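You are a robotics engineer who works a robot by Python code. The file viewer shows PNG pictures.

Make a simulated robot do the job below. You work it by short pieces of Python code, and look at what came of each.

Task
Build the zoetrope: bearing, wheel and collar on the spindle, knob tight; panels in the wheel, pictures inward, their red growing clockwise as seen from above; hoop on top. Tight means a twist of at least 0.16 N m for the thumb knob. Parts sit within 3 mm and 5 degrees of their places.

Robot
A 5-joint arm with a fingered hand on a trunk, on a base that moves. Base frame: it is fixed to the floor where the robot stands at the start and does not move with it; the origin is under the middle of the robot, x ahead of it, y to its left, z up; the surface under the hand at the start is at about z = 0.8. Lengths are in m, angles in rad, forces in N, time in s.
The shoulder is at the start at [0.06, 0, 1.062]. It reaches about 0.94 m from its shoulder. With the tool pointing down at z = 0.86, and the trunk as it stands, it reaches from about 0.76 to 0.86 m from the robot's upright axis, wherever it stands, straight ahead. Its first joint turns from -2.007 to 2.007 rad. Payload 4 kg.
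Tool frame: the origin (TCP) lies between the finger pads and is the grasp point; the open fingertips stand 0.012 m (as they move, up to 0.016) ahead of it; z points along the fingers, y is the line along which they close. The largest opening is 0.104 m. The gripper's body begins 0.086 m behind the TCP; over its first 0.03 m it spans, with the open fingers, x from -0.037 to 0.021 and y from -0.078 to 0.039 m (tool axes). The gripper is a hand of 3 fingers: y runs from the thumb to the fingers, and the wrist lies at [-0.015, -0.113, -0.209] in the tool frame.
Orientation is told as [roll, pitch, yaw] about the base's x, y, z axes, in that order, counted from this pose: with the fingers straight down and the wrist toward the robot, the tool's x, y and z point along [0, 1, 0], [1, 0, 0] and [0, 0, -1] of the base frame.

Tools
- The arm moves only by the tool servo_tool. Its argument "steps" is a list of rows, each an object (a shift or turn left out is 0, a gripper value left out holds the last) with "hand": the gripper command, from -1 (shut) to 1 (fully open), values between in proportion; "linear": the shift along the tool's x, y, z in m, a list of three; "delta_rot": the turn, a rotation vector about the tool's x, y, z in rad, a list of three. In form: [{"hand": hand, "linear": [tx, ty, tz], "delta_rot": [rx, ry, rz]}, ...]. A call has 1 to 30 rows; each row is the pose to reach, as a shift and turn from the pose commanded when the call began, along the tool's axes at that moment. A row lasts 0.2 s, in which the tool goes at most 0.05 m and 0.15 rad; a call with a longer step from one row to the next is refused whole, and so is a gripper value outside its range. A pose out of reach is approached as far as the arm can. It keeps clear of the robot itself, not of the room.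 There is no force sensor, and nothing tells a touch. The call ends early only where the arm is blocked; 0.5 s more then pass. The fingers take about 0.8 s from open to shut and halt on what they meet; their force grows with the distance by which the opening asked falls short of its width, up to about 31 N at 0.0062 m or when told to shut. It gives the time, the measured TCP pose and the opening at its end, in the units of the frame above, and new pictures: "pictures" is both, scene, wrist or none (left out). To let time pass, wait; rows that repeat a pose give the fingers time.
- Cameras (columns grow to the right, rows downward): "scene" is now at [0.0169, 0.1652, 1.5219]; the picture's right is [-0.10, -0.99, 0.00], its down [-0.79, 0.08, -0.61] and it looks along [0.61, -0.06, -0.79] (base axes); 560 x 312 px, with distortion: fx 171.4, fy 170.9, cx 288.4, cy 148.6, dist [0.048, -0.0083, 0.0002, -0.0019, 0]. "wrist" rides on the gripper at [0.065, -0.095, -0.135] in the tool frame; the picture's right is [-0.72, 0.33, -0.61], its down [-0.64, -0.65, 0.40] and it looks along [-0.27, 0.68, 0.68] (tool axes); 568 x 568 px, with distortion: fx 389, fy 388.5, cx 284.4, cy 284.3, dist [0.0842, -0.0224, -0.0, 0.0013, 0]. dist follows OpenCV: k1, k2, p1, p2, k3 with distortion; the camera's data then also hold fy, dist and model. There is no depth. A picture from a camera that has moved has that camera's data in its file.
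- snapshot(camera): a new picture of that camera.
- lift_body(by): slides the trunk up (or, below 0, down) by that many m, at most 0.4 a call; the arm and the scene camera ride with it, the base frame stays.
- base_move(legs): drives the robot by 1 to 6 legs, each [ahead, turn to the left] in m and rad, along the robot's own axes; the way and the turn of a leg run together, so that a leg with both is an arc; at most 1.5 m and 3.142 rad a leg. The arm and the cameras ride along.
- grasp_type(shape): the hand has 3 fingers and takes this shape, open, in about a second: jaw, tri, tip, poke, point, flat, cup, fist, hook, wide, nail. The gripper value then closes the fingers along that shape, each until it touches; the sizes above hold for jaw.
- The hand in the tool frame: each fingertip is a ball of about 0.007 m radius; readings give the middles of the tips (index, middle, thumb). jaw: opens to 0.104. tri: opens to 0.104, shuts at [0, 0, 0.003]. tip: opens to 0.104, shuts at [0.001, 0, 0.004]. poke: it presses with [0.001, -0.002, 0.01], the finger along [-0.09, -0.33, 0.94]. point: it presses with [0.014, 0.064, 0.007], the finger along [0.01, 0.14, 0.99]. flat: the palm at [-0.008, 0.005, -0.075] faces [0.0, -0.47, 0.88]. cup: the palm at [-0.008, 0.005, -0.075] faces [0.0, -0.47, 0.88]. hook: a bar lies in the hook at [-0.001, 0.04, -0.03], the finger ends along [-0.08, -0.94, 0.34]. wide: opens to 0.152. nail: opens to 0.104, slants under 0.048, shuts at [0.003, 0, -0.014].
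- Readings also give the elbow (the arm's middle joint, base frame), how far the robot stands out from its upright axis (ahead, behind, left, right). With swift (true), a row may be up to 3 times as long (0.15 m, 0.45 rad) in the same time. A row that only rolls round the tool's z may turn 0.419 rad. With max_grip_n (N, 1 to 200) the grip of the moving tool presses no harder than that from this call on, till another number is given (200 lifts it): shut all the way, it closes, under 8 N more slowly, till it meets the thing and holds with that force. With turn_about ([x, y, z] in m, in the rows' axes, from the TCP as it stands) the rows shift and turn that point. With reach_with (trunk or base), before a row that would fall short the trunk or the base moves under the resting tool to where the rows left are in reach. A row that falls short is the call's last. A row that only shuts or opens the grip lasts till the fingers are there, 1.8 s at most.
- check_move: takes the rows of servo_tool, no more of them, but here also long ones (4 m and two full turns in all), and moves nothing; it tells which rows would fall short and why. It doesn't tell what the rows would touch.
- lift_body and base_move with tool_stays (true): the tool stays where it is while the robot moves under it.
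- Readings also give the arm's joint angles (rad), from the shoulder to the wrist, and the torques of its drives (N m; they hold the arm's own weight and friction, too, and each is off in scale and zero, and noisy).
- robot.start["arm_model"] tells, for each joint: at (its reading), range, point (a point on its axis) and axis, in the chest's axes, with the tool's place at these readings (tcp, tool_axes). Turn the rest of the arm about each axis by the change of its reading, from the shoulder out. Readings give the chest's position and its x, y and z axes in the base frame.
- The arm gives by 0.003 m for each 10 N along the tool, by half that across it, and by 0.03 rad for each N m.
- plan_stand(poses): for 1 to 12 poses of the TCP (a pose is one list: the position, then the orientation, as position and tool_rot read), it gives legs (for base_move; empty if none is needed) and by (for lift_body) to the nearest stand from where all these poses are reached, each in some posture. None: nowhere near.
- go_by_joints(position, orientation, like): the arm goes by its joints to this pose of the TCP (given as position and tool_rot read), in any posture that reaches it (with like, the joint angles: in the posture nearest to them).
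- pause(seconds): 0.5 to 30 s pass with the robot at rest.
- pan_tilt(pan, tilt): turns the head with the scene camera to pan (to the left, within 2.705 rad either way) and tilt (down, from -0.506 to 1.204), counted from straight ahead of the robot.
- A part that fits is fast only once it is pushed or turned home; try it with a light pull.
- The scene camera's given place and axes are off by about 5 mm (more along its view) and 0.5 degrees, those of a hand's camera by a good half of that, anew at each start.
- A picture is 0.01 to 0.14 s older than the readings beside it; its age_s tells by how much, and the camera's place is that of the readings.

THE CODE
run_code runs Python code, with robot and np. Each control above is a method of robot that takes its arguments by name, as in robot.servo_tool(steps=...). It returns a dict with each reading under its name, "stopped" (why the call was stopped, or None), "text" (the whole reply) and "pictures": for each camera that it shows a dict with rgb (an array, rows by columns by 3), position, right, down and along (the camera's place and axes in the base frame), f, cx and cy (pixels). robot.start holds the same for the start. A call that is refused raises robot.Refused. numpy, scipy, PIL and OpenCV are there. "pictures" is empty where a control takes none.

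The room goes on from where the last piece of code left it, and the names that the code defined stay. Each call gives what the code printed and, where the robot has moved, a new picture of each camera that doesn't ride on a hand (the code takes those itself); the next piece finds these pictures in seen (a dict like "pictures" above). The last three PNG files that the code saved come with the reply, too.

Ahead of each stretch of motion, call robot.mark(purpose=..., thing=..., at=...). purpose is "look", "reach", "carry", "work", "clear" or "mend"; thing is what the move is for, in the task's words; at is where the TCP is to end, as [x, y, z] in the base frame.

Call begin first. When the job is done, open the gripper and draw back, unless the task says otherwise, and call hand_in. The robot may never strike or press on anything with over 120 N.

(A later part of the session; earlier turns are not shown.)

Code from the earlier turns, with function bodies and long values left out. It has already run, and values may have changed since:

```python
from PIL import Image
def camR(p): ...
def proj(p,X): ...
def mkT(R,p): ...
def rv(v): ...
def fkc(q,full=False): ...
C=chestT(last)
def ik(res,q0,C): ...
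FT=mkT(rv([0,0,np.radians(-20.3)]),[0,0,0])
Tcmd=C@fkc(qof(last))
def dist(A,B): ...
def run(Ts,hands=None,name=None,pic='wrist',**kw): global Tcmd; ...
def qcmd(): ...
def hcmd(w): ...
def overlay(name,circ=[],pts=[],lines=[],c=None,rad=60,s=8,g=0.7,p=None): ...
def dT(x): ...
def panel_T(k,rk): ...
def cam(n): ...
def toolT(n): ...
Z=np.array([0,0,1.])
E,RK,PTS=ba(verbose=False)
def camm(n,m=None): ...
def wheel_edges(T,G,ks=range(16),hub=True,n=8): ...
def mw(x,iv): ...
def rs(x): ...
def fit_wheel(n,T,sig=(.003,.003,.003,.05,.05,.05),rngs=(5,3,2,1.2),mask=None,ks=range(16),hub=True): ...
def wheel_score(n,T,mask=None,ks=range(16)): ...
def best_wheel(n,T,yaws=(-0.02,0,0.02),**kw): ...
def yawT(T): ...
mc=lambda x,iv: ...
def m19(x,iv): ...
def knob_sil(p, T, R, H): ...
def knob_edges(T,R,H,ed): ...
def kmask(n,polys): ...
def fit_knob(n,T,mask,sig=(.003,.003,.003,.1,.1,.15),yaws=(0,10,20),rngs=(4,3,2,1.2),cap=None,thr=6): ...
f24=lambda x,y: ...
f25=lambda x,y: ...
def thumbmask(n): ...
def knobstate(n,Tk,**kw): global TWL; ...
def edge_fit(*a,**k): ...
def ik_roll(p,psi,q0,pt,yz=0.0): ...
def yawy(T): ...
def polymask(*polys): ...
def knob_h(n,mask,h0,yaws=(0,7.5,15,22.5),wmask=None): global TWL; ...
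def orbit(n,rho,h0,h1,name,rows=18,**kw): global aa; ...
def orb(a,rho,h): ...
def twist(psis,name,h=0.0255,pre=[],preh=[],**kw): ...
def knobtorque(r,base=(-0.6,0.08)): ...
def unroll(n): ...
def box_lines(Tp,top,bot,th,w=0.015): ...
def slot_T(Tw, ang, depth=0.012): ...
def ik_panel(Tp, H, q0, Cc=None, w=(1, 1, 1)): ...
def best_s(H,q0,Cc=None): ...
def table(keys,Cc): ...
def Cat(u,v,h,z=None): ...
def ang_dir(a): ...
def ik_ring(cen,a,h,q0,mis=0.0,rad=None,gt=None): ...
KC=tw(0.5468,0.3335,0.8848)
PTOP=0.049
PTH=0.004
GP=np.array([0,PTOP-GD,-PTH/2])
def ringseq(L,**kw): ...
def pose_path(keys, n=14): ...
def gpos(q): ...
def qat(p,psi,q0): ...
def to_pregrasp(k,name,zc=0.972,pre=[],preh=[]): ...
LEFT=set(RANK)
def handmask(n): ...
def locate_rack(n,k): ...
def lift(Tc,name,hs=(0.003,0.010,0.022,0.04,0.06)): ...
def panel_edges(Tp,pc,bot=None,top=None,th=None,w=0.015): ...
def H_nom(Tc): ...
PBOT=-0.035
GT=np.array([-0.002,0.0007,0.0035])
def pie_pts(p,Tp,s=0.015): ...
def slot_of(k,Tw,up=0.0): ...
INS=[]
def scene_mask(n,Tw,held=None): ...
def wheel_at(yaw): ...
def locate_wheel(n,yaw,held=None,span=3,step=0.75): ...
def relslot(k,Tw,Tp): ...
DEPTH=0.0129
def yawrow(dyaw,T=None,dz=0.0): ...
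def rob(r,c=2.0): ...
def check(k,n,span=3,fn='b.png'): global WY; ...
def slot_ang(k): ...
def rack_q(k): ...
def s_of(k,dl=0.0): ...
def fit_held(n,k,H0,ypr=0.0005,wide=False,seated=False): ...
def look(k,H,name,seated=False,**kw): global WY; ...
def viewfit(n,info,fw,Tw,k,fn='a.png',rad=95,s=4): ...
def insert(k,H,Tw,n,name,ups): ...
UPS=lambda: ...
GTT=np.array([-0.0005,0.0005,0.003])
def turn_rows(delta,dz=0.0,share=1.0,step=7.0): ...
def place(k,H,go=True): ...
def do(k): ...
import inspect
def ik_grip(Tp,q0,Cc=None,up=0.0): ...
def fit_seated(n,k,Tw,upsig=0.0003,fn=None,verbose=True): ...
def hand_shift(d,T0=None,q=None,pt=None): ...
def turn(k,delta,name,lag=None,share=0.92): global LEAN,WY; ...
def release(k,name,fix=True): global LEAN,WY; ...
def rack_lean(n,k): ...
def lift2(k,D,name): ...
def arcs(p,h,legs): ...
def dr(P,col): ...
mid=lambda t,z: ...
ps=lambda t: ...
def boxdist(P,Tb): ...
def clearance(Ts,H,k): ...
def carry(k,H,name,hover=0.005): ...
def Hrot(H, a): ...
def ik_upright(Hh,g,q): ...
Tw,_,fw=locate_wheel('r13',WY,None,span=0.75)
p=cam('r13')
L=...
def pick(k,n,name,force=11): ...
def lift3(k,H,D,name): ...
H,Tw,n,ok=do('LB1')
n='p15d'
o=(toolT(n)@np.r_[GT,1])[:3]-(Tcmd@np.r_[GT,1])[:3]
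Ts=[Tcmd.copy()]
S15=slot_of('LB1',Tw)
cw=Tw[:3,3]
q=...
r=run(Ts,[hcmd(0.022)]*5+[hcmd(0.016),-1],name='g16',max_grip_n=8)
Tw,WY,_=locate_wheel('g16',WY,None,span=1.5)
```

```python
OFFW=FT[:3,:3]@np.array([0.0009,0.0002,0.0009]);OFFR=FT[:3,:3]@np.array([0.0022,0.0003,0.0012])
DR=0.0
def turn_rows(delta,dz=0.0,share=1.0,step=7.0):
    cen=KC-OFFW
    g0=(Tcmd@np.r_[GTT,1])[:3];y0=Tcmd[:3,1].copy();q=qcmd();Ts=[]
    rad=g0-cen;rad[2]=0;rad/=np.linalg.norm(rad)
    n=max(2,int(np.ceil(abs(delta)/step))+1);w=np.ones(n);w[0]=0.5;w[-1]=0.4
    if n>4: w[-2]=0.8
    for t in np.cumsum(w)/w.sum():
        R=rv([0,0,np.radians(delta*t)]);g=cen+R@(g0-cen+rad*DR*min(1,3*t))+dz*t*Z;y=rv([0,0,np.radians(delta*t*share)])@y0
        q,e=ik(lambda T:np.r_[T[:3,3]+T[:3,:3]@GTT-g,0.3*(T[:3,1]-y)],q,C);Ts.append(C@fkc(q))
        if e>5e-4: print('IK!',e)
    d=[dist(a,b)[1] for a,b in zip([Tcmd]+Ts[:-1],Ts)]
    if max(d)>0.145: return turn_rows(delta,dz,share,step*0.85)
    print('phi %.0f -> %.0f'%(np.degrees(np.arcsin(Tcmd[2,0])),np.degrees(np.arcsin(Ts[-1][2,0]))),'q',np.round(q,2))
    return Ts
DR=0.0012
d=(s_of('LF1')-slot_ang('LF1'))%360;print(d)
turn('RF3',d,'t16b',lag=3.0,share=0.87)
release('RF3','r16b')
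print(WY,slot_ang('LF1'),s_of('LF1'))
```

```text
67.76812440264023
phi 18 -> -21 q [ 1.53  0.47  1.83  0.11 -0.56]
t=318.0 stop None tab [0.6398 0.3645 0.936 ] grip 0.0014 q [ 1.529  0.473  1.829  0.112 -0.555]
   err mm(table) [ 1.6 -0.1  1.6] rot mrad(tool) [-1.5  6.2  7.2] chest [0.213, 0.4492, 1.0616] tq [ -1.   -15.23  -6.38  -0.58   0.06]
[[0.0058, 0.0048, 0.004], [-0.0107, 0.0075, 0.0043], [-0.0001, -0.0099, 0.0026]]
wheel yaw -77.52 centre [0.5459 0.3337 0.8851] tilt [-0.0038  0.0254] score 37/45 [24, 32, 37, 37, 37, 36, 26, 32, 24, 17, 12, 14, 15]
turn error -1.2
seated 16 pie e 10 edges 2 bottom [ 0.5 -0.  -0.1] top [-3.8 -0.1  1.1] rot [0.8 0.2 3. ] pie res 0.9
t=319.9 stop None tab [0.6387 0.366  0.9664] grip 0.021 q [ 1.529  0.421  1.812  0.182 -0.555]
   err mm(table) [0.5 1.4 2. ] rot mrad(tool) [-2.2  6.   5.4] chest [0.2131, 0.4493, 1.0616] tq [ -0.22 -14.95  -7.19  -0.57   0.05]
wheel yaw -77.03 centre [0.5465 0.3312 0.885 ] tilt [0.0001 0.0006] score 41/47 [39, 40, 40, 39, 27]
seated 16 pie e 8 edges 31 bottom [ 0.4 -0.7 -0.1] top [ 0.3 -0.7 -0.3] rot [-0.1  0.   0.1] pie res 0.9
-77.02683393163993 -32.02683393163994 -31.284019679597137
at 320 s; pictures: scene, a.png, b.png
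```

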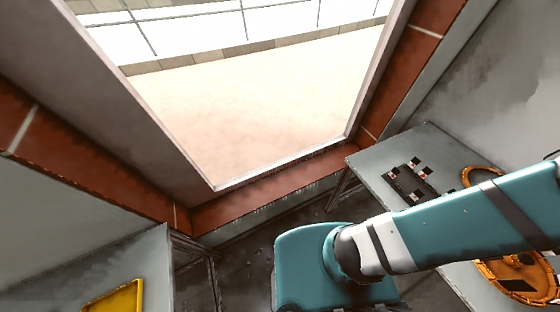

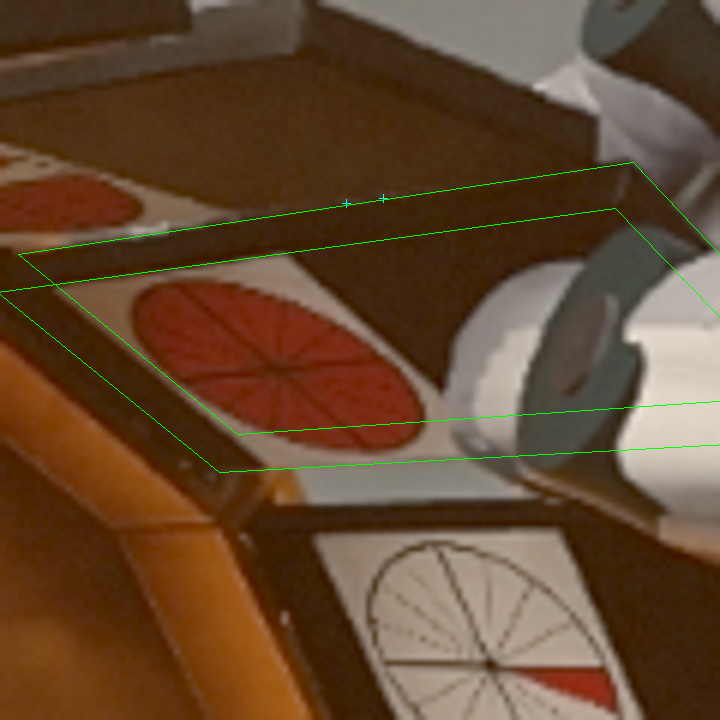

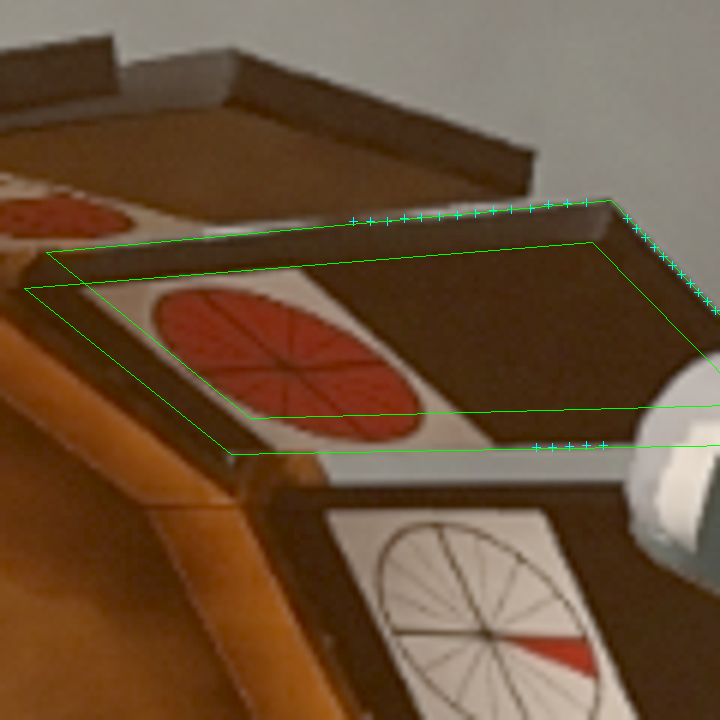

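```python
H,Tw,n,ok=do('LF1')
```

```text
t=322.2 stop None tab [0.4738 0.6066 0.9084] grip 0.0212 q [ 1.134  0.105  2.468 -0.084  0.103]
   err mm(table) [4.  0.2 0.9] rot mrad(tool) [-1.4  3.8  7.1] chest [0.213, 0.4493, 1.0616] tq [-0.82 -8.89 -6.13 -0.5   0.09]
rack fit [('LB2', 14), ('LB3', 15), ('LF1', 13)] shift mm [ 0.8  0.3  0.2 -0.2  1.1 -0.1] res [ 0.1  0.  -0.   0.  -0.1 -0. ]
slot -32.0 ideal -31.3 yaw bias -0.6
off [0.0014 0.0013 0.0012]
t=324.4 stop None tab [0.4735 0.6062 0.8819] grip 0.0 q [ 1.138  0.19   2.477 -0.176  0.108]
   err mm(table) [2.9 0.9 1.4] rot mrad(tool) [-4.1  4.2  2. ] chest [0.213, 0.4493, 1.0616] tq [-0.59 -9.55 -4.76 -0.63  0.06]
[[0.006, 0.0043, 0.0043], [-0.0114, 0.0076, 0.0041], [-0.0003, -0.0079, 0.0034]]
held LF1 pie e 15 edges 23 med 0.31 grip pt [-2.2 -0.5  2.8] yp 0.1 rot [-0.2  1.4  3.8] bottom [-7.1 -0.7 74.6] scale [ 0.    -0.006]
in rack: shift [ 0.4  1.8 -0.8] rot [0.1 0.7 0.1]
Traceback (most recent call last):
  File "code136", line 1, in <module>
    H,Tw,n,ok=do('LF1')
              ~~^^^^^^^
  File "code89", line 17, in do
    H,info=pick(k,nm+'a',nm+'b')
           ~~~~^^^^^^^^^^^^^^^^^
  File "code133", line 11, in pick
    assert r['grip_width']<0.0045 and abs(ft[0,1]-ft[1,1])<0.003 and ft[0,2]-ft[1,2]>-0.0025,'ODD GRIP'
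           ^^^^^^^^^^^^^^^^^^^^^^^^^^^^^^^^^^^^^^^^^^^^^^^^^^^^^^^^^^^^^^^^^^^^^^^^^^^^^^^^^
AssertionError: ODD GRIP
at 324 s; pictures: scene, c.png
```

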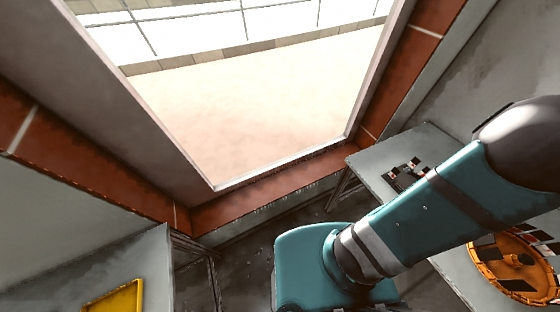

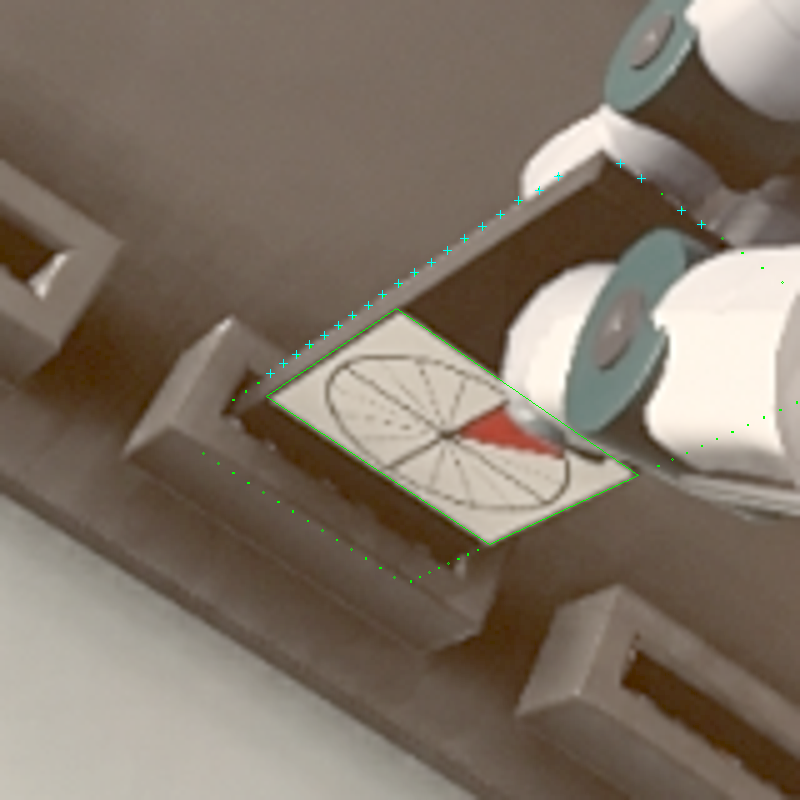

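```python
k='LF1'
src=inspect.getsource(pick).replace("abs(ft[0,1]-ft[1,1])<0.003 and","abs(ft[0,1]-ft[1,1])<0.005 and");exec(src)
H,D=rack_lean('p2bg',k)
H,info=lift3(k,H,D,'p2b')
g=(H@np.r_[GP,1])[:3]
if info['e']<22 and info['med']<0.45 and np.linalg.norm(g-GT)<0.004: H,Tw,n,ok=place(k,H)
```

```text
held LF1 pie e 15 edges 23 med 0.31 grip pt [-2.2 -0.5  2.8] yp 0.1 rot [-0.2  1.4  3.8] bottom [-7.1 -0.7 74.6] scale [ 0.    -0.006]
in rack: shift [ 0.4  1.8 -0.8] rot [0.1 0.7 0.1]
t=325.9 stop None tab [0.4738 0.6055 0.9419] grip 0.0 q [1.14  0.017 2.44  0.031 0.108]
   err mm(table) [2.1 0.  1.4] rot mrad(tool) [-4.1  2.1  2. ] chest [0.2131, 0.4493, 1.0616] tq [-0.38 -8.32 -5.71 -0.51  0.03]
[[0.006, 0.0043, 0.0043], [-0.0112, 0.0056, 0.0037], [-0.0003, -0.0079, 0.0034]]
held LF1 pie e 15 edges 49 med 0.21 grip pt [-2.3 -1.   2.7] yp -0.3 rot [-2.5  2.5  4. ] bottom [-7.4 -4.  74.5] scale [-0.001 -0.006]
planned rot err [-0.   0.8 -1.1] best s -29.2 slot at -32.0
clearance (np.float64(0.010230893351205254), 3, 11) (np.float64(0.006546458359915326), 3, 15) 16
t=329.6 stop None tab [0.6295 0.2823 0.9531] grip 0.0 q [1.702 0.504 1.723 0.22  0.15 ]
   err mm(table) [0.  0.5 1.4] rot mrad(tool) [-4.2  4.7  4.7] chest [0.2128, 0.4494, 1.0616] tq [ -0.38 -16.56  -7.04  -0.65   0.08]
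held LF1 pie e 18 edges 23 med 0.07 grip pt [-2.2 -0.2  3.2] yp -0.3 rot [-4.3  2.   4. ] bottom [-7.3 -5.6 74.8] scale [-0.004 -0.004]
wheel yaw -77.06 centre [0.5453 0.3328 0.8845] tilt [0.0006 0.0014] score 51/63 [49, 50, 41, 36, 34]
panel rel seat: bottom (along, up, inward) mm [-0.6 17.9  2. ] top [ 1.6 17.9 -0.6] rot deg [-1.8 -0.  -1.5]
rot err [-0.   0.8 -1. ] off [-0.0007  0.0001  0.001 ]
t=331.3 stop None tab [0.6291 0.2819 0.9341] grip 0.0 q [1.702 0.524 1.763 0.127 0.141]
   err mm(table) [0.3 0.2 0.3] rot mrad(tool) [-2.9  3.9  5.9] chest [0.2129, 0.4493, 1.0616] tq [ -0.37 -15.72  -6.29  -0.63   0.05]
held LF1 pie e 20 edges 24 med 0.06 grip pt [-2.2 -0.2  3. ] yp -0.3 rot [-5.   1.8  4.1] bottom [-7.4 -6.4 74.5] scale [-0.004 -0.005]
wheel yaw -77.04 centre [0.5462 0.3329 0.8845] tilt [0.0026 0.0001] score 54/66 [37, 53, 54, 39, 40]
panel rel seat: bottom (along, up, inward) mm [-0.2  0.1  0.3] top [ 1.7  0.1 -0.2] rot deg [-0.3  0.2 -1.3]
SEATED
at 331 s; pictures: scene, c.png, a.png
```

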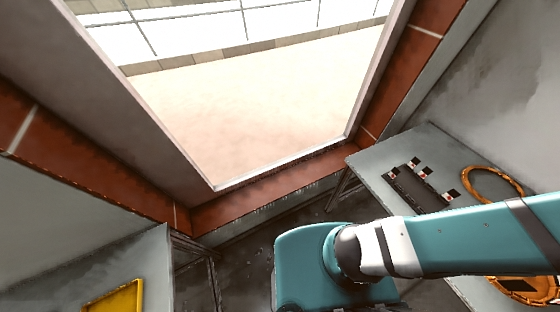

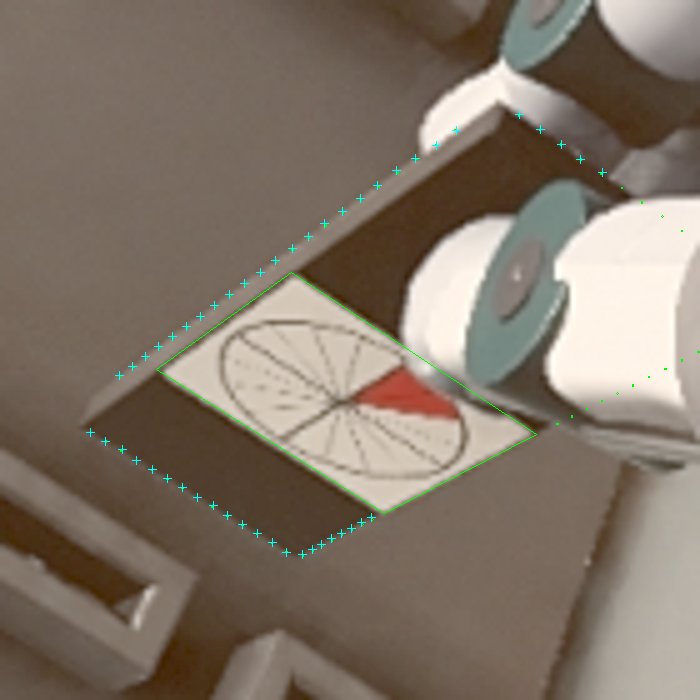

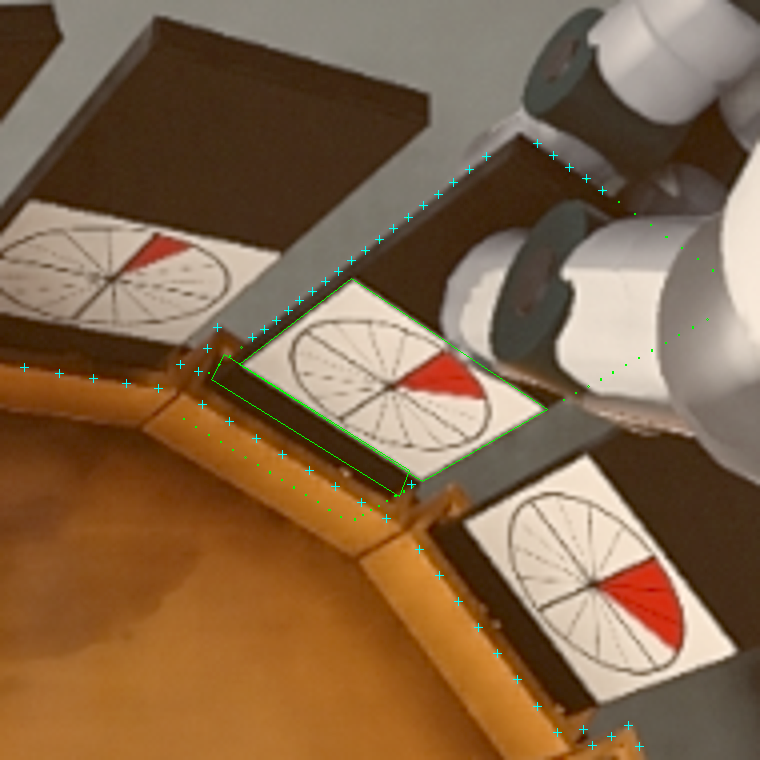

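```python
DR=0.0005
d=(s_of('LB3')-slot_ang('LB3'))%360;print(d)
turn('LF1',d,'t2',lag=2.2,share=0.9)
release('LF1','r2')
print(WY,slot_ang('LB3'),s_of('LB3'))
```

```text
33.17239491940284
phi 5 -> -16 q [ 1.58  0.5   1.81  0.06 -0.4 ]
t=333.3 stop None tab [0.6458 0.3401 0.9345] grip 0.0 q [ 1.574  0.501  1.806  0.072 -0.396]
   err mm(table) [ 1.9 -0.2  1.3] rot mrad(tool) [1.2 6.2 5.7] chest [0.213, 0.4493, 1.0616] tq [ -0.96 -15.76  -6.46  -0.47   0.17]
[[0.007, 0.005, 0.0052], [-0.0112, 0.0074, 0.0045], [0.001, -0.0086, 0.0028]]
wheel yaw -45.67 centre [0.546  0.3329 0.8872] tilt [0.0203 0.015 ] score 51/58 [37, 47, 48, 51, 46, 42, 38, 26, 37, 15, 12, 14, 14]
turn error -1.8
seated 2 pie e 21 edges 10 bottom [ 1.2  0.1 -0.4] top [-4.8 -0.1  0.6] rot [ 0.7 -0.3  4. ] pie res 1.4
t=335.2 stop None tab [0.6445 0.3401 0.9641] grip 0.0221 q [ 1.574  0.452  1.785  0.141 -0.396]
   err mm(table) [ 0.6 -0.1  0.9] rot mrad(tool) [1.2 6.3 5.7] chest [0.2132, 0.4492, 1.0616] tq [ -0.2  -15.32  -7.15  -0.58   0.14]
wheel yaw -45.99 centre [0.5464 0.3314 0.8847] tilt [-0.0002  0.0018] score 43/51 [43, 42, 41, 27, 31]
seated 2 pie e 19 edges 28 bottom [ 0.5 -0.7 -0.2] top [ 0.1 -0.7 -0.3] rot [-0.1  0.2  0.3] pie res 0.9
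-45.99171835438719 -45.99171835438719 -43.90735385694126
at 335 s; pictures: scene, a.png, b.png
```

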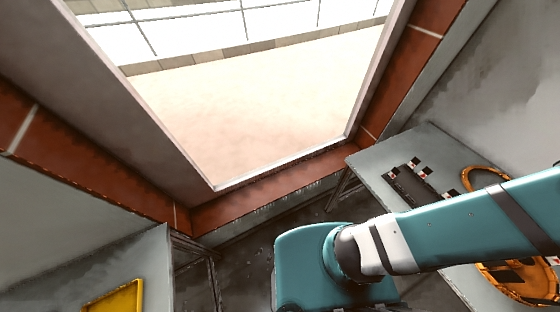

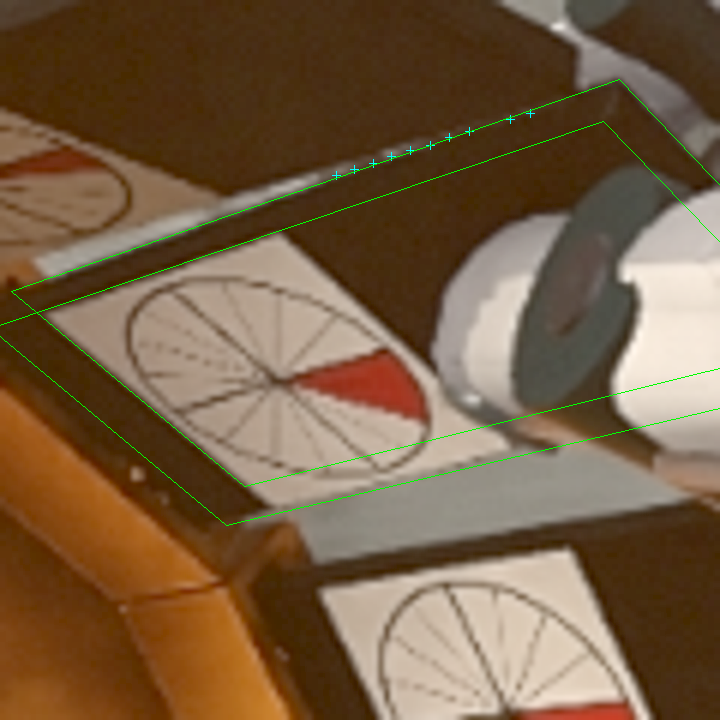

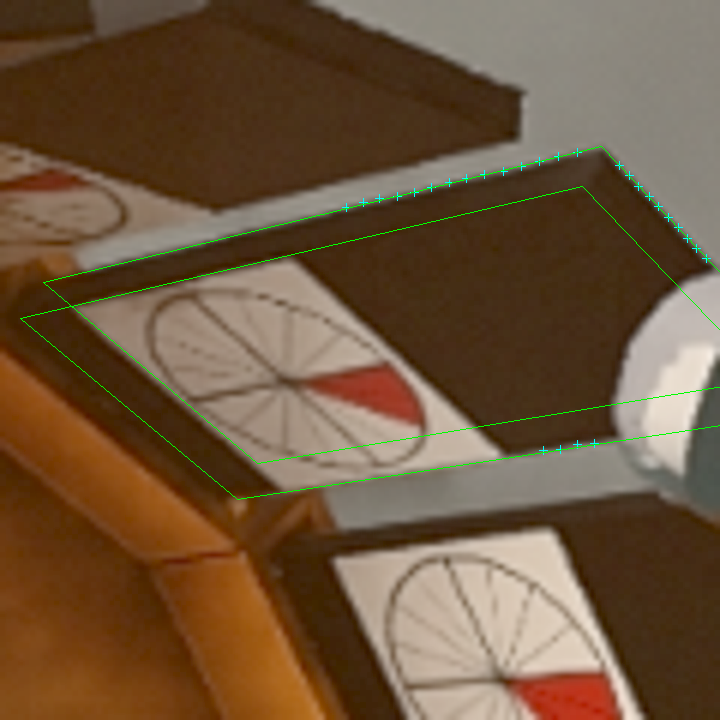

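```python
H,Tw,n,ok=do('LB3')
```

```text
t=337.9 stop None tab [0.5897 0.7193 0.9099] grip 0.0221 q [0.962 0.41  2.028 0.03  0.319]
   err mm(table) [ 1.3 -0.5  2.2] rot mrad(tool) [-1.6  2.5  3. ] chest [0.2129, 0.4493, 1.0616] tq [ -1.03 -14.1   -6.16  -0.62   0.1 ]
rack fit [('LB0', 15), ('LB3', 15)] shift mm [ 1.4 -0.3  0.8  0.   1.1 -0. ] res [ 0.   0.  -0.  -0.1]
slot -46.0 ideal -43.9 yaw bias -1.8
off [0.0017 0.0008 0.0016]
t=339.8 stop None tab [0.5914 0.7204 0.8832] grip 0.003 q [ 0.965  0.469  2.042 -0.051  0.358]
   err mm(table) [2.5 1.3 2.9] rot mrad(tool) [-6.5  5.7  6. ] chest [0.213, 0.4493, 1.0616] tq [ -0.57 -14.29  -5.59  -0.69   0.03]
[[0.0058, 0.0069, 0.0027], [-0.0106, 0.0072, 0.0032], [-0.0003, -0.0077, 0.0027]]
held LB3 pie e 16 edges 24 med 0.42 grip pt [-4.2  1.7  5.6] yp 1.0 rot [-1.6  2.  11.3] bottom [-18.4  -0.1  76.1] scale [0.003 0.008]
in rack: shift [ 1.7 -1.5 -1.7] rot [-1.2 -0.1 -1.4]
t=341.3 stop None tab [0.5916 0.7191 0.9423] grip 0.0027 q [0.965 0.344 2.016 0.099 0.36 ]
   err mm(table) [ 3.  -0.2  2. ] rot mrad(tool) [-6.5  5.3  6. ] chest [0.2131, 0.4493, 1.0616] tq [ -0.6  -12.98  -6.87  -0.61   0.04]
[[0.0054, 0.0063, 0.0045], [-0.0106, 0.0072, 0.0032], [-0.0003, -0.0077, 0.0027]]
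held LB3 pie e 16 edges 50 med 0.32 grip pt [-3.8  1.6  5.4] yp 0.8 rot [-5.5  0.4 12. ] bottom [-18.7  -5.3  75.5] scale [0.008 0.004]
planned rot err [-0.1  1.3 -1.6] best s -42.1 slot at -46.0
clearance (np.float64(0.010050869801820923), 3, 14) (np.float64(0.006071814125766043), 5, 18) 19
t=345.6 stop None tab [0.6125 0.265  0.9552] grip 0.0027 q [1.749 0.457 1.836 0.079 0.351]
   err mm(table) [ 0.2 -0.1  0.5] rot mrad(tool) [2.  4.4 4. ] chest [0.2129, 0.4493, 1.0616] tq [ -0.17 -15.51  -7.06  -0.74   0.07]
held LB3 pie e 18 edges 19 med 0.09 grip pt [-2.8  0.9  4.2] yp 1.2 rot [-6.3  0.  12.4] bottom [-18.2  -7.   74.1] scale [ 0.002 -0.   ]
wheel yaw -45.80 centre [0.5456 0.3316 0.8836] tilt [-0.0016 -0.0006] score 50/63 [50, 48, 44, 31, 21]
panel rel seat: bottom (along, up, inward) mm [-0.9 18.5  2.6] top [ 1.2 18.4  0.9] rot deg [-1.1  0.6 -1.4]
rot err [-0.1  1.1 -1.2] off [ 0.     -0.0004 -0.0011]
t=347.0 stop None tab [0.6141 0.2632 0.9359] grip 0.0027 q [1.751 0.49  1.852 0.012 0.344]
   err mm(table) [ 1.5 -0.1 -0.3] rot mrad(tool) [0.3 3.3 3.2] chest [0.2131, 0.4492, 1.0616] tq [ -0.43 -15.72  -6.63  -0.8    0.1 ]
held LB3 pie e 18 edges 17 med 0.08 grip pt [-2.9  0.9  4.1] yp 1.2 rot [-6.8 -0.2 12.5] bottom [-18.4  -7.6  73.9] scale [0.001 0.   ]
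wheel yaw -45.74 centre [0.5464 0.3336 0.8856] tilt [-0.0009 -0.0002] score 54/65 [29, 50, 53, 47, 42]
panel rel seat: bottom (along, up, inward) mm [-0.1  0.2 -0.3] top [ 1.8  0.2 -1.2] rot deg [-0.6  0.6 -1.3]
SEATED
at 347 s; pictures: scene, c.png, a.png
```

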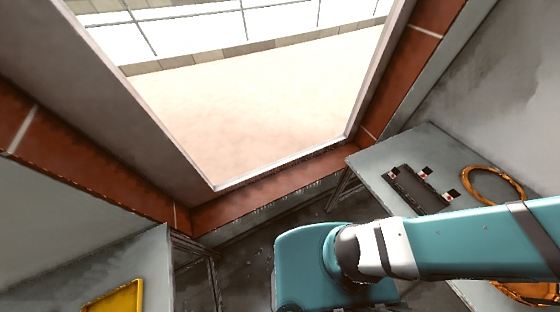

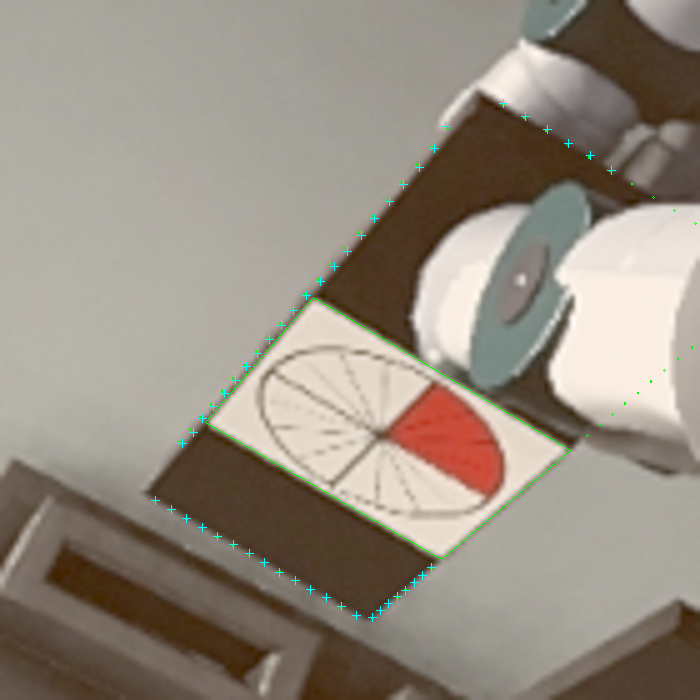

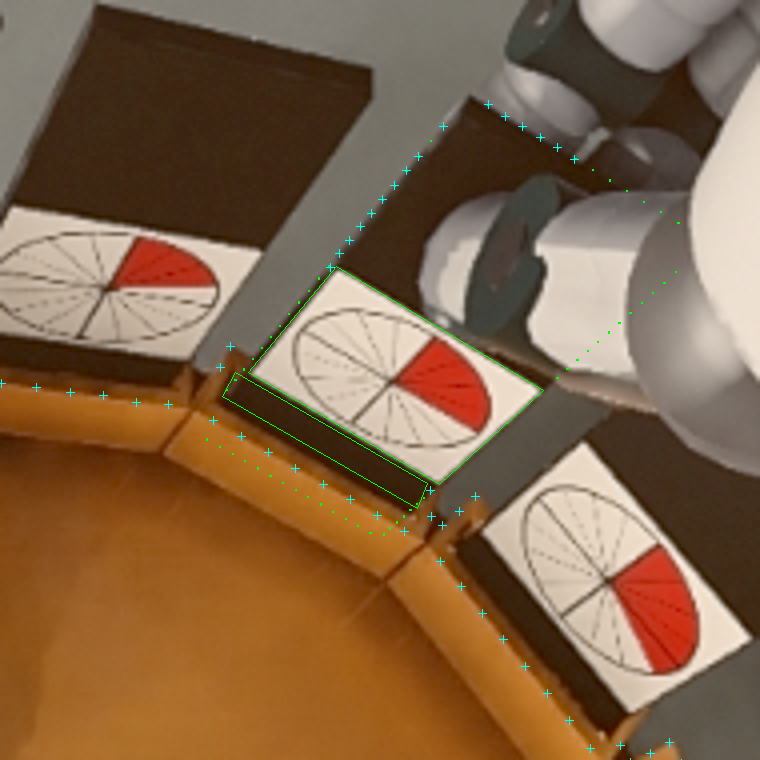

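```python
print(s_of('LB0'),s_of('LF3'),s_of('LB2'))
d=(-24.0-slot_ang('LB0'))%360;print(d)
for sh in (0.9,0.87,0.84,0.81):
    Ts=turn_rows(d+3.5,share=sh)
    if np.degrees(np.arcsin(Ts[-1][2,0]))>-29: break
print('share',sh)
turn('LB3',d,'t4',lag=3.5,share=sh)
release('LB3','r4')
print(WY,slot_ang('LB0'))
```

```text
-23.046714759764484 -48.37478471344277 -37.137726522237784
66.74070087003543
phi 14 -> -34 q [ 1.5   0.43  2.03 -0.25 -0.76]
phi 14 -> -31 q [ 1.51  0.43  2.01 -0.2  -0.71]
phi 14 -> -29 q [ 1.51  0.43  1.99 -0.17 -0.66]
share 0.84
phi 14 -> -29 q [ 1.51  0.43  1.99 -0.17 -0.66]
t=349.9 stop None tab [0.6353 0.3754 0.9373] grip 0.0021 q [ 1.51   0.431  1.984 -0.162 -0.656]
   err mm(table) [1.1 0.6 2. ] rot mrad(tool) [0.2 5.3 6.5] chest [0.213, 0.4492, 1.0616] tq [ -0.52 -14.19  -6.2   -0.85   0.09]
[[0.0058, 0.0042, 0.0031], [-0.0109, 0.0054, 0.0035], [0.0001, -0.0068, 0.0022]]
wheel yaw 17.61 centre [0.5453 0.3334 0.8868] tilt [-0.0015 -0.0012] score 39/57 [37, 38, 39, 28, 27, 22, 21, 20, 15, 15, 16, 13, 17]
turn error -3.4
seated 4 pie e 16 edges 1 bottom [ 3.7  0.3 -0.1] top [-5.8 -0.3  0. ] rot [ 0.2 -2.2  6.5] pie res 4.0
t=351.8 stop None tab [0.6348 0.3745 0.9669] grip 0.0213 q [ 1.51   0.372  1.97  -0.087 -0.656]
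   err mm(table) [ 0.6 -0.4  1.6] rot mrad(tool) [0.2 4.2 6.5] chest [0.2131, 0.4492, 1.0616] tq [ -0.41 -13.57  -6.88  -0.73   0.11]
wheel yaw 16.97 centre [0.5472 0.3326 0.885 ] tilt [ 0.0045 -0.0007] score 46/58 [41, 43, 45, 32, 28]
seated 4 pie e 16 edges 33 bottom [ 1.2 -0.9 -0.5] top [ 0.3 -0.9  2. ] rot [1.7 0.  0.6] pie res 2.4
16.969926404344022 -28.030073595655978
at 352 s; pictures: scene, a.png, b.png
```

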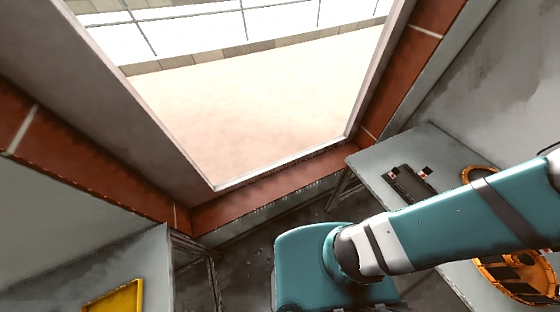

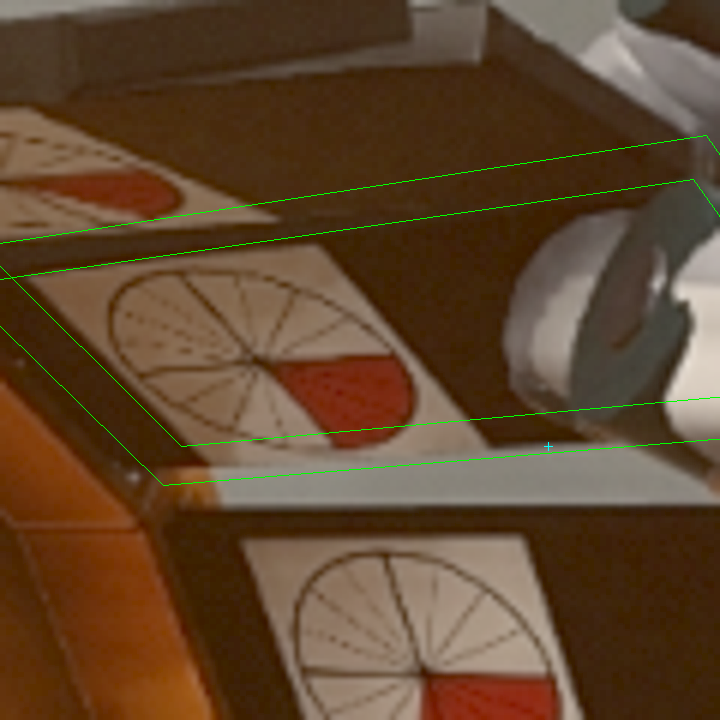

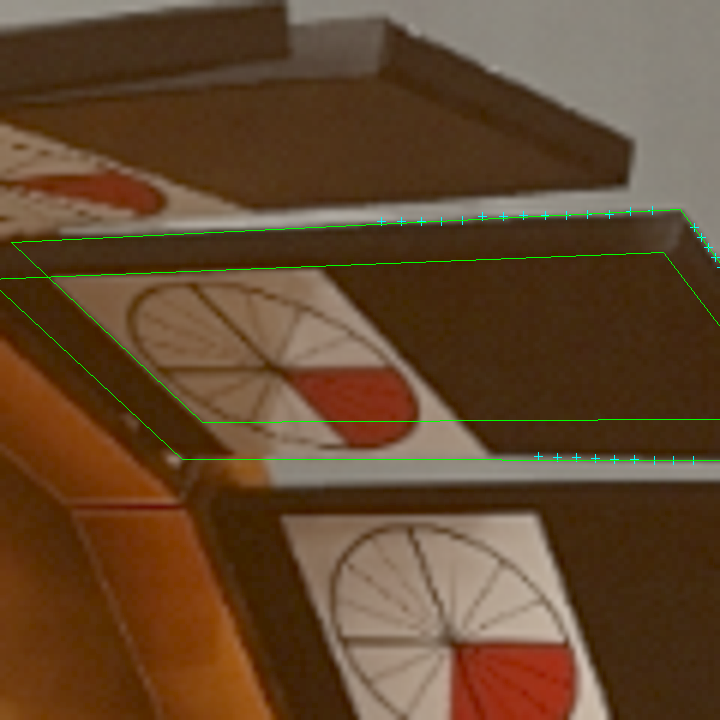

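```python
def allview(n,Tw,c=(220,370),rad=200,s=3,fn='a.png',g=.55):
    p=cam(n);L=[]
    for j in INS: 
        S_=slot_of(j,Tw);V=np.array([[x,y,0,1] for x in(-.015,.015) for y in(PBOT,PTOP)])@S_.T;cc=(V[:,:3]-p['position'])@camR(p)
        if (cc[:,2]>0.04).all() and (np.hypot(cc[:,0],cc[:,1])/cc[:,2]).max()<1.3:
            L+=[proj(p,np.array([(S_@[a,PTOP,b,1])[:3] for a,b in((-.015,0),(.015,0),(.015,-PTH),(-.015,-PTH),(-.015,0))]))]
    Image.fromarray(overlay(n,circ=[],pts=[],lines=L,c=c,rad=rad,s=s,g=g)).save(fn)
Tw,_,_=locate_wheel('r4',WY,None,span=0.75)
allview('r4',Tw,c=(190,400),rad=170,s=4)
```

```text
wheel yaw 16.96 centre [0.5472 0.3327 0.8849] tilt [ 0.0022 -0.    ] score 44/56 [41, 43, 42]
at 352 s; pictures: a.png
```

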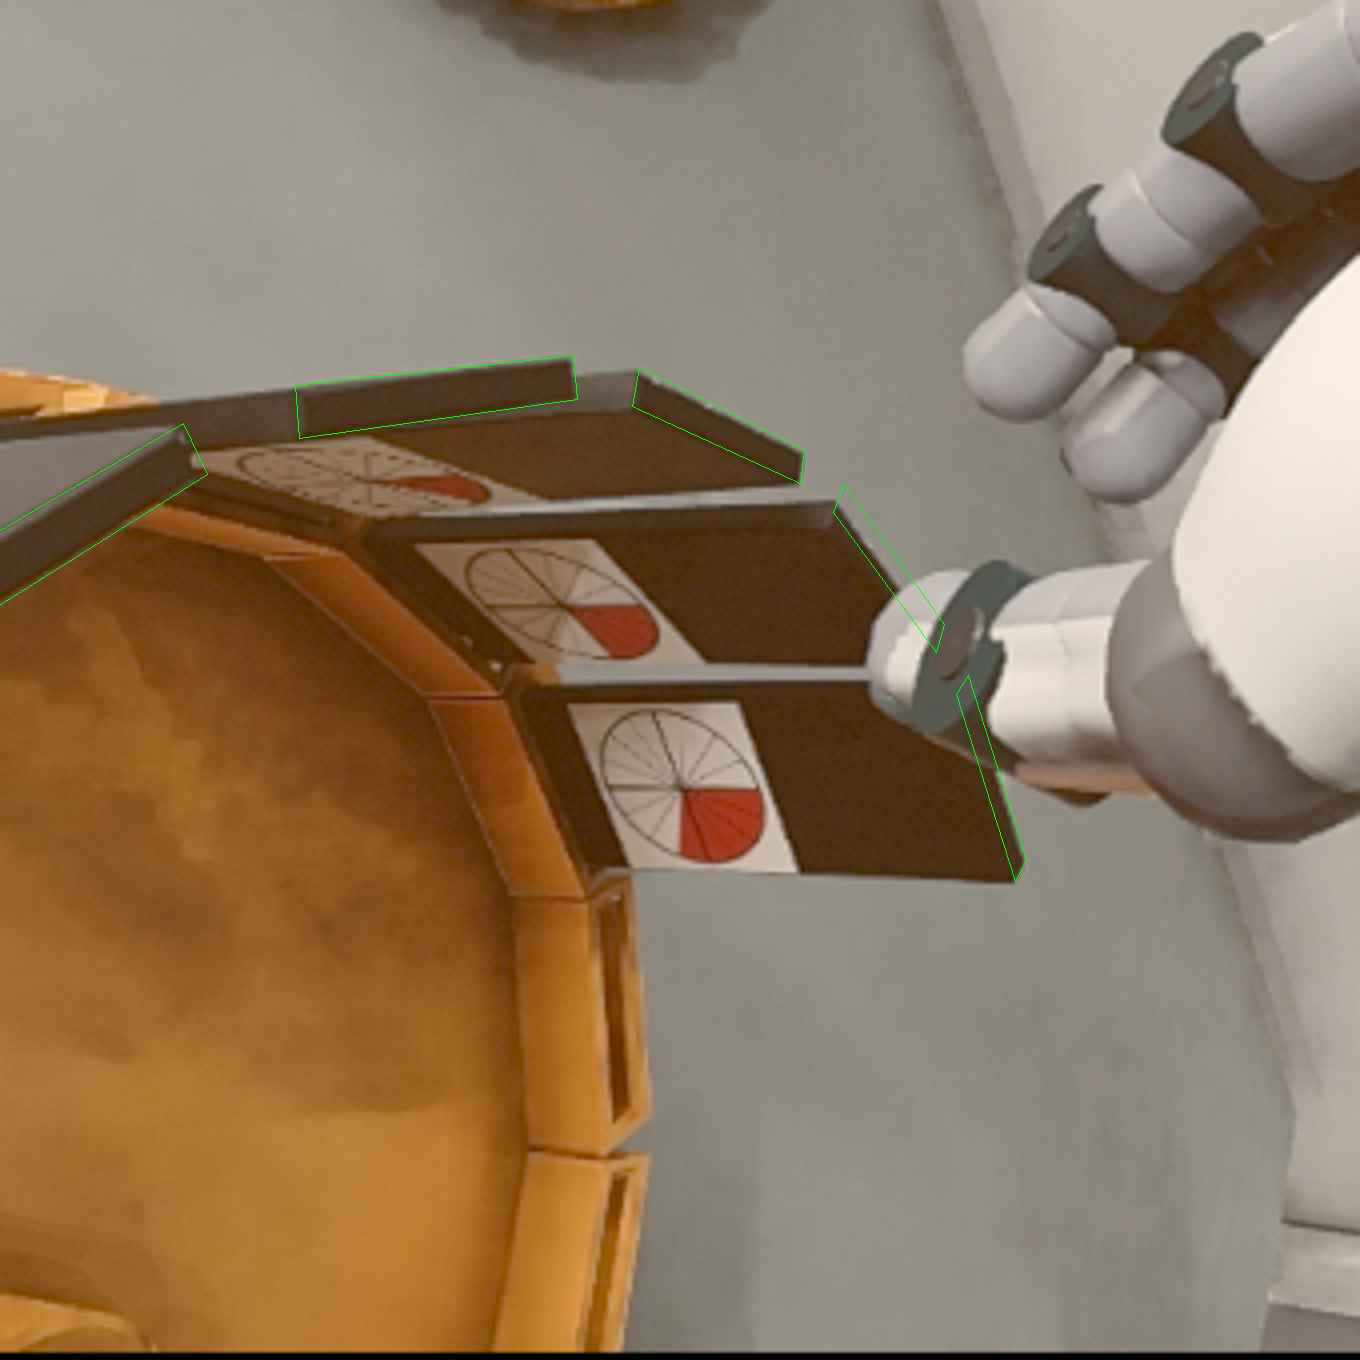

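```python
H,Tw,n,ok=do('LB0')
```

```text
t=353.7 stop None tab [0.5935 0.552  0.91  ] grip 0.0213 q [ 1.248  0.367  2.073  0.054 -0.042]
   err mm(table) [ 2.8 -0.2  2.7] rot mrad(tool) [-2.9  2.5  2.3] chest [0.213, 0.4494, 1.0617] tq [ -0.81 -13.71  -5.72  -0.67   0.07]
rack fit [('LB0', 15)] shift mm [ 0.9 -0.1  1.4  0.  -0.  -0. ] res [ 0. -0.]
slot -28.0 ideal -23.0 yaw bias -3.0
off [0.0004 0.0014 0.002 ]
t=355.9 stop None tab [0.593  0.5507 0.8813] grip 0.0018 q [ 1.255  0.431  2.077 -0.012  0.014]
   err mm(table) [ 0.4 -0.2  1.7] rot mrad(tool) [1.  3.  2.9] chest [0.2131, 0.4493, 1.0616] tq [ -0.42 -13.51  -5.66  -0.55   0.15]
[[0.0059, 0.005, 0.0041], [-0.0117, 0.0066, 0.0044], [0.0002, -0.01, 0.0026]]
held LB0 pie e 16 edges 24 med 0.08 grip pt [-1.6 -1.2  3.5] yp -0.9 rot [0.7 3.6 0.5] bottom [-2.2 -0.4 75.5] scale [ 0.002 -0.004]
in rack: shift [ 1.4 -0.1 -0.4] rot [0.8 0.4 0. ]
t=357.4 stop None tab [0.5961 0.5502 0.9417] grip 0.0007 q [1.255 0.311 2.04  0.143 0.014]
   err mm(table) [ 1.9 -0.7  2.1] rot mrad(tool) [1.  2.8 2.9] chest [0.2132, 0.4493, 1.0616] tq [ -0.48 -12.46  -6.95  -0.54   0.07]
[[0.0059, 0.005, 0.0041], [-0.0121, 0.0066, 0.0032], [-0.0003, -0.0091, 0.0031]]
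held LB0 pie e 17 edges 50 med 0.06 grip pt [-1.7 -0.8  3.5] yp -0.4 rot [-3.2  3.8  2.4] bottom [-4.9 -4.7 75.4] scale [ 0.001 -0.002]
planned rot err [-0.   0.8 -1.1] best s -25.2 slot at -28.0
clearance (np.float64(0.010516958190943154), 5, 9) (np.float64(0.00773939788767078), 5, 10) 14
t=360.5 stop None tab [0.6345 0.2872 0.9528] grip 0.0008 q [1.689 0.503 1.723 0.213 0.106]
   err mm(table) [ 2.1 -0.2  0.4] rot mrad(tool) [0.6 4.3 3.7] chest [0.2131, 0.4492, 1.0616] tq [ -0.75 -16.05  -6.73  -0.76   0.05]
held LB0 pie e 19 edges 25 med 0.07 grip pt [-1.6 -0.7  3.3] yp -0.7 rot [-4.4  3.6  2.6] bottom [-5.1 -6.1 75.1] scale [-0.003 -0.002]
wheel yaw 17.25 centre [0.5464 0.3339 0.8848] tilt [ 0.0049 -0.0014] score 50/60 [36, 38, 49, 50, 32]
panel rel seat: bottom (along, up, inward) mm [ 0.5 18.2  1.3] top [ 2.3 18.1  0.1] rot deg [-0.8 -0.1 -1.3]
rot err [-0.   0.6 -0.8] off [0.0007 0.0007 0.0005]
t=361.9 stop None tab [0.634  0.2878 0.9358] grip 0.0008 q [1.688 0.527 1.752 0.141 0.103]
   err mm(table) [ 1.8 -0.2  1.6] rot mrad(tool) [0.2 6.2 5.4] chest [0.2131, 0.4492, 1.0616] tq [ -0.05 -16.59  -6.9   -0.74   0.09]
held LB0 pie e 18 edges 25 med 0.08 grip pt [-1.6 -0.8  3.2] yp -0.7 rot [-4.7  3.4  2.9] bottom [-5.4 -6.6 74.9] scale [-0.005 -0.007]
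wheel yaw 17.21 centre [0.5467 0.3336 0.8852] tilt [0.0042 0.0003] score 52/61 [32, 51, 51, 51, 28]
panel rel seat: bottom (along, up, inward) mm [-0.4  0.5  0.2] top [ 1.1  0.5 -0.1] rot deg [-0.2  0.2 -1.1]
SEATED
at 362 s; pictures: scene, c.png, a.png
```

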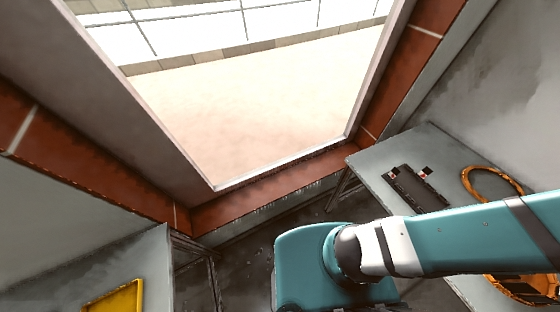

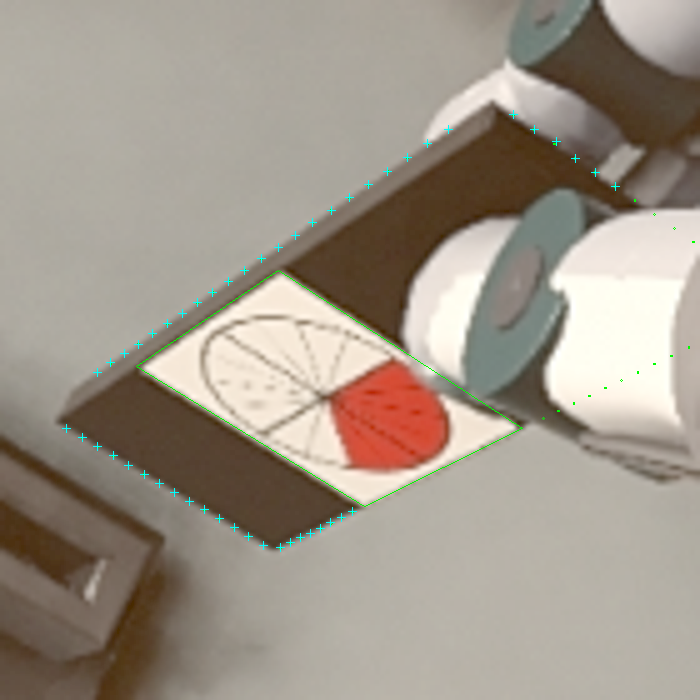

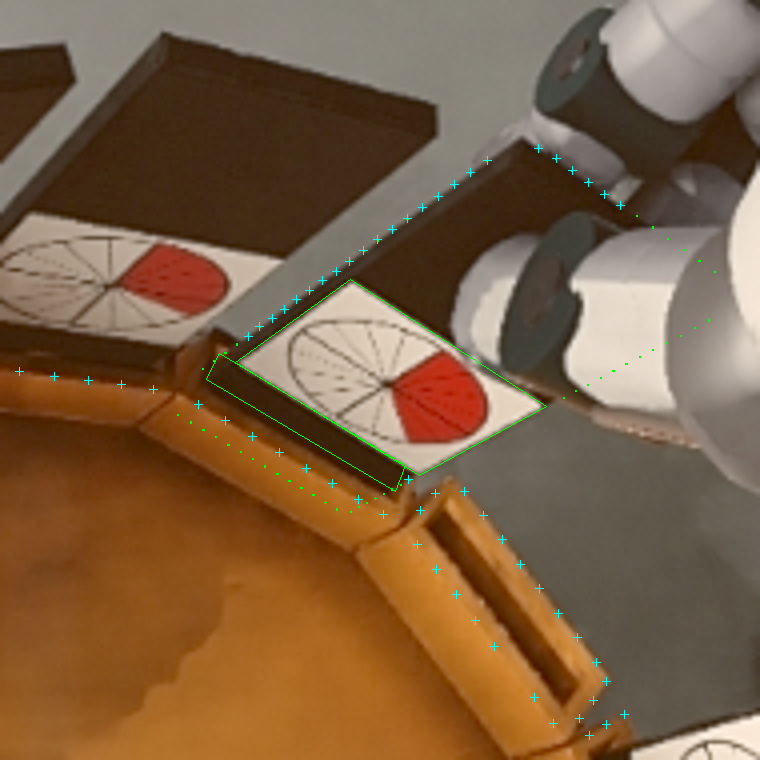

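```python
LEAN=None
release('LB0','r6')
Tw,_,_=locate_wheel('r6',WY,None,span=0.75)
allview('r6',Tw,c=(170,400),rad=170,s=4)
```

```text
t=363.9 stop None tab [0.6335 0.2877 0.9651] grip 0.022 q [1.688 0.478 1.733 0.208 0.103]
   err mm(table) [ 1.3 -0.4  0.9] rot mrad(tool) [0.2 6.2 5.4] chest [0.213, 0.4492, 1.0616] tq [ -0.82 -15.56  -7.25  -0.58   0.09]
wheel yaw 17.37 centre [0.5464 0.3329 0.8852] tilt [ 0.0021 -0.0005] score 51/60 [44, 47, 47, 51, 36]
seated 6 pie e 21 edges 24 bottom [ 0.3 -1.2 -0.2] top [ 0.2 -1.2 -1.9] rot [-1.1 -0.   0.1] pie res 1.0
wheel yaw 17.42 centre [0.5464 0.3328 0.8852] tilt [ 0.0026 -0.0006] score 50/58 [47, 48, 49]
at 364 s; pictures: scene, b.png, a.png
```

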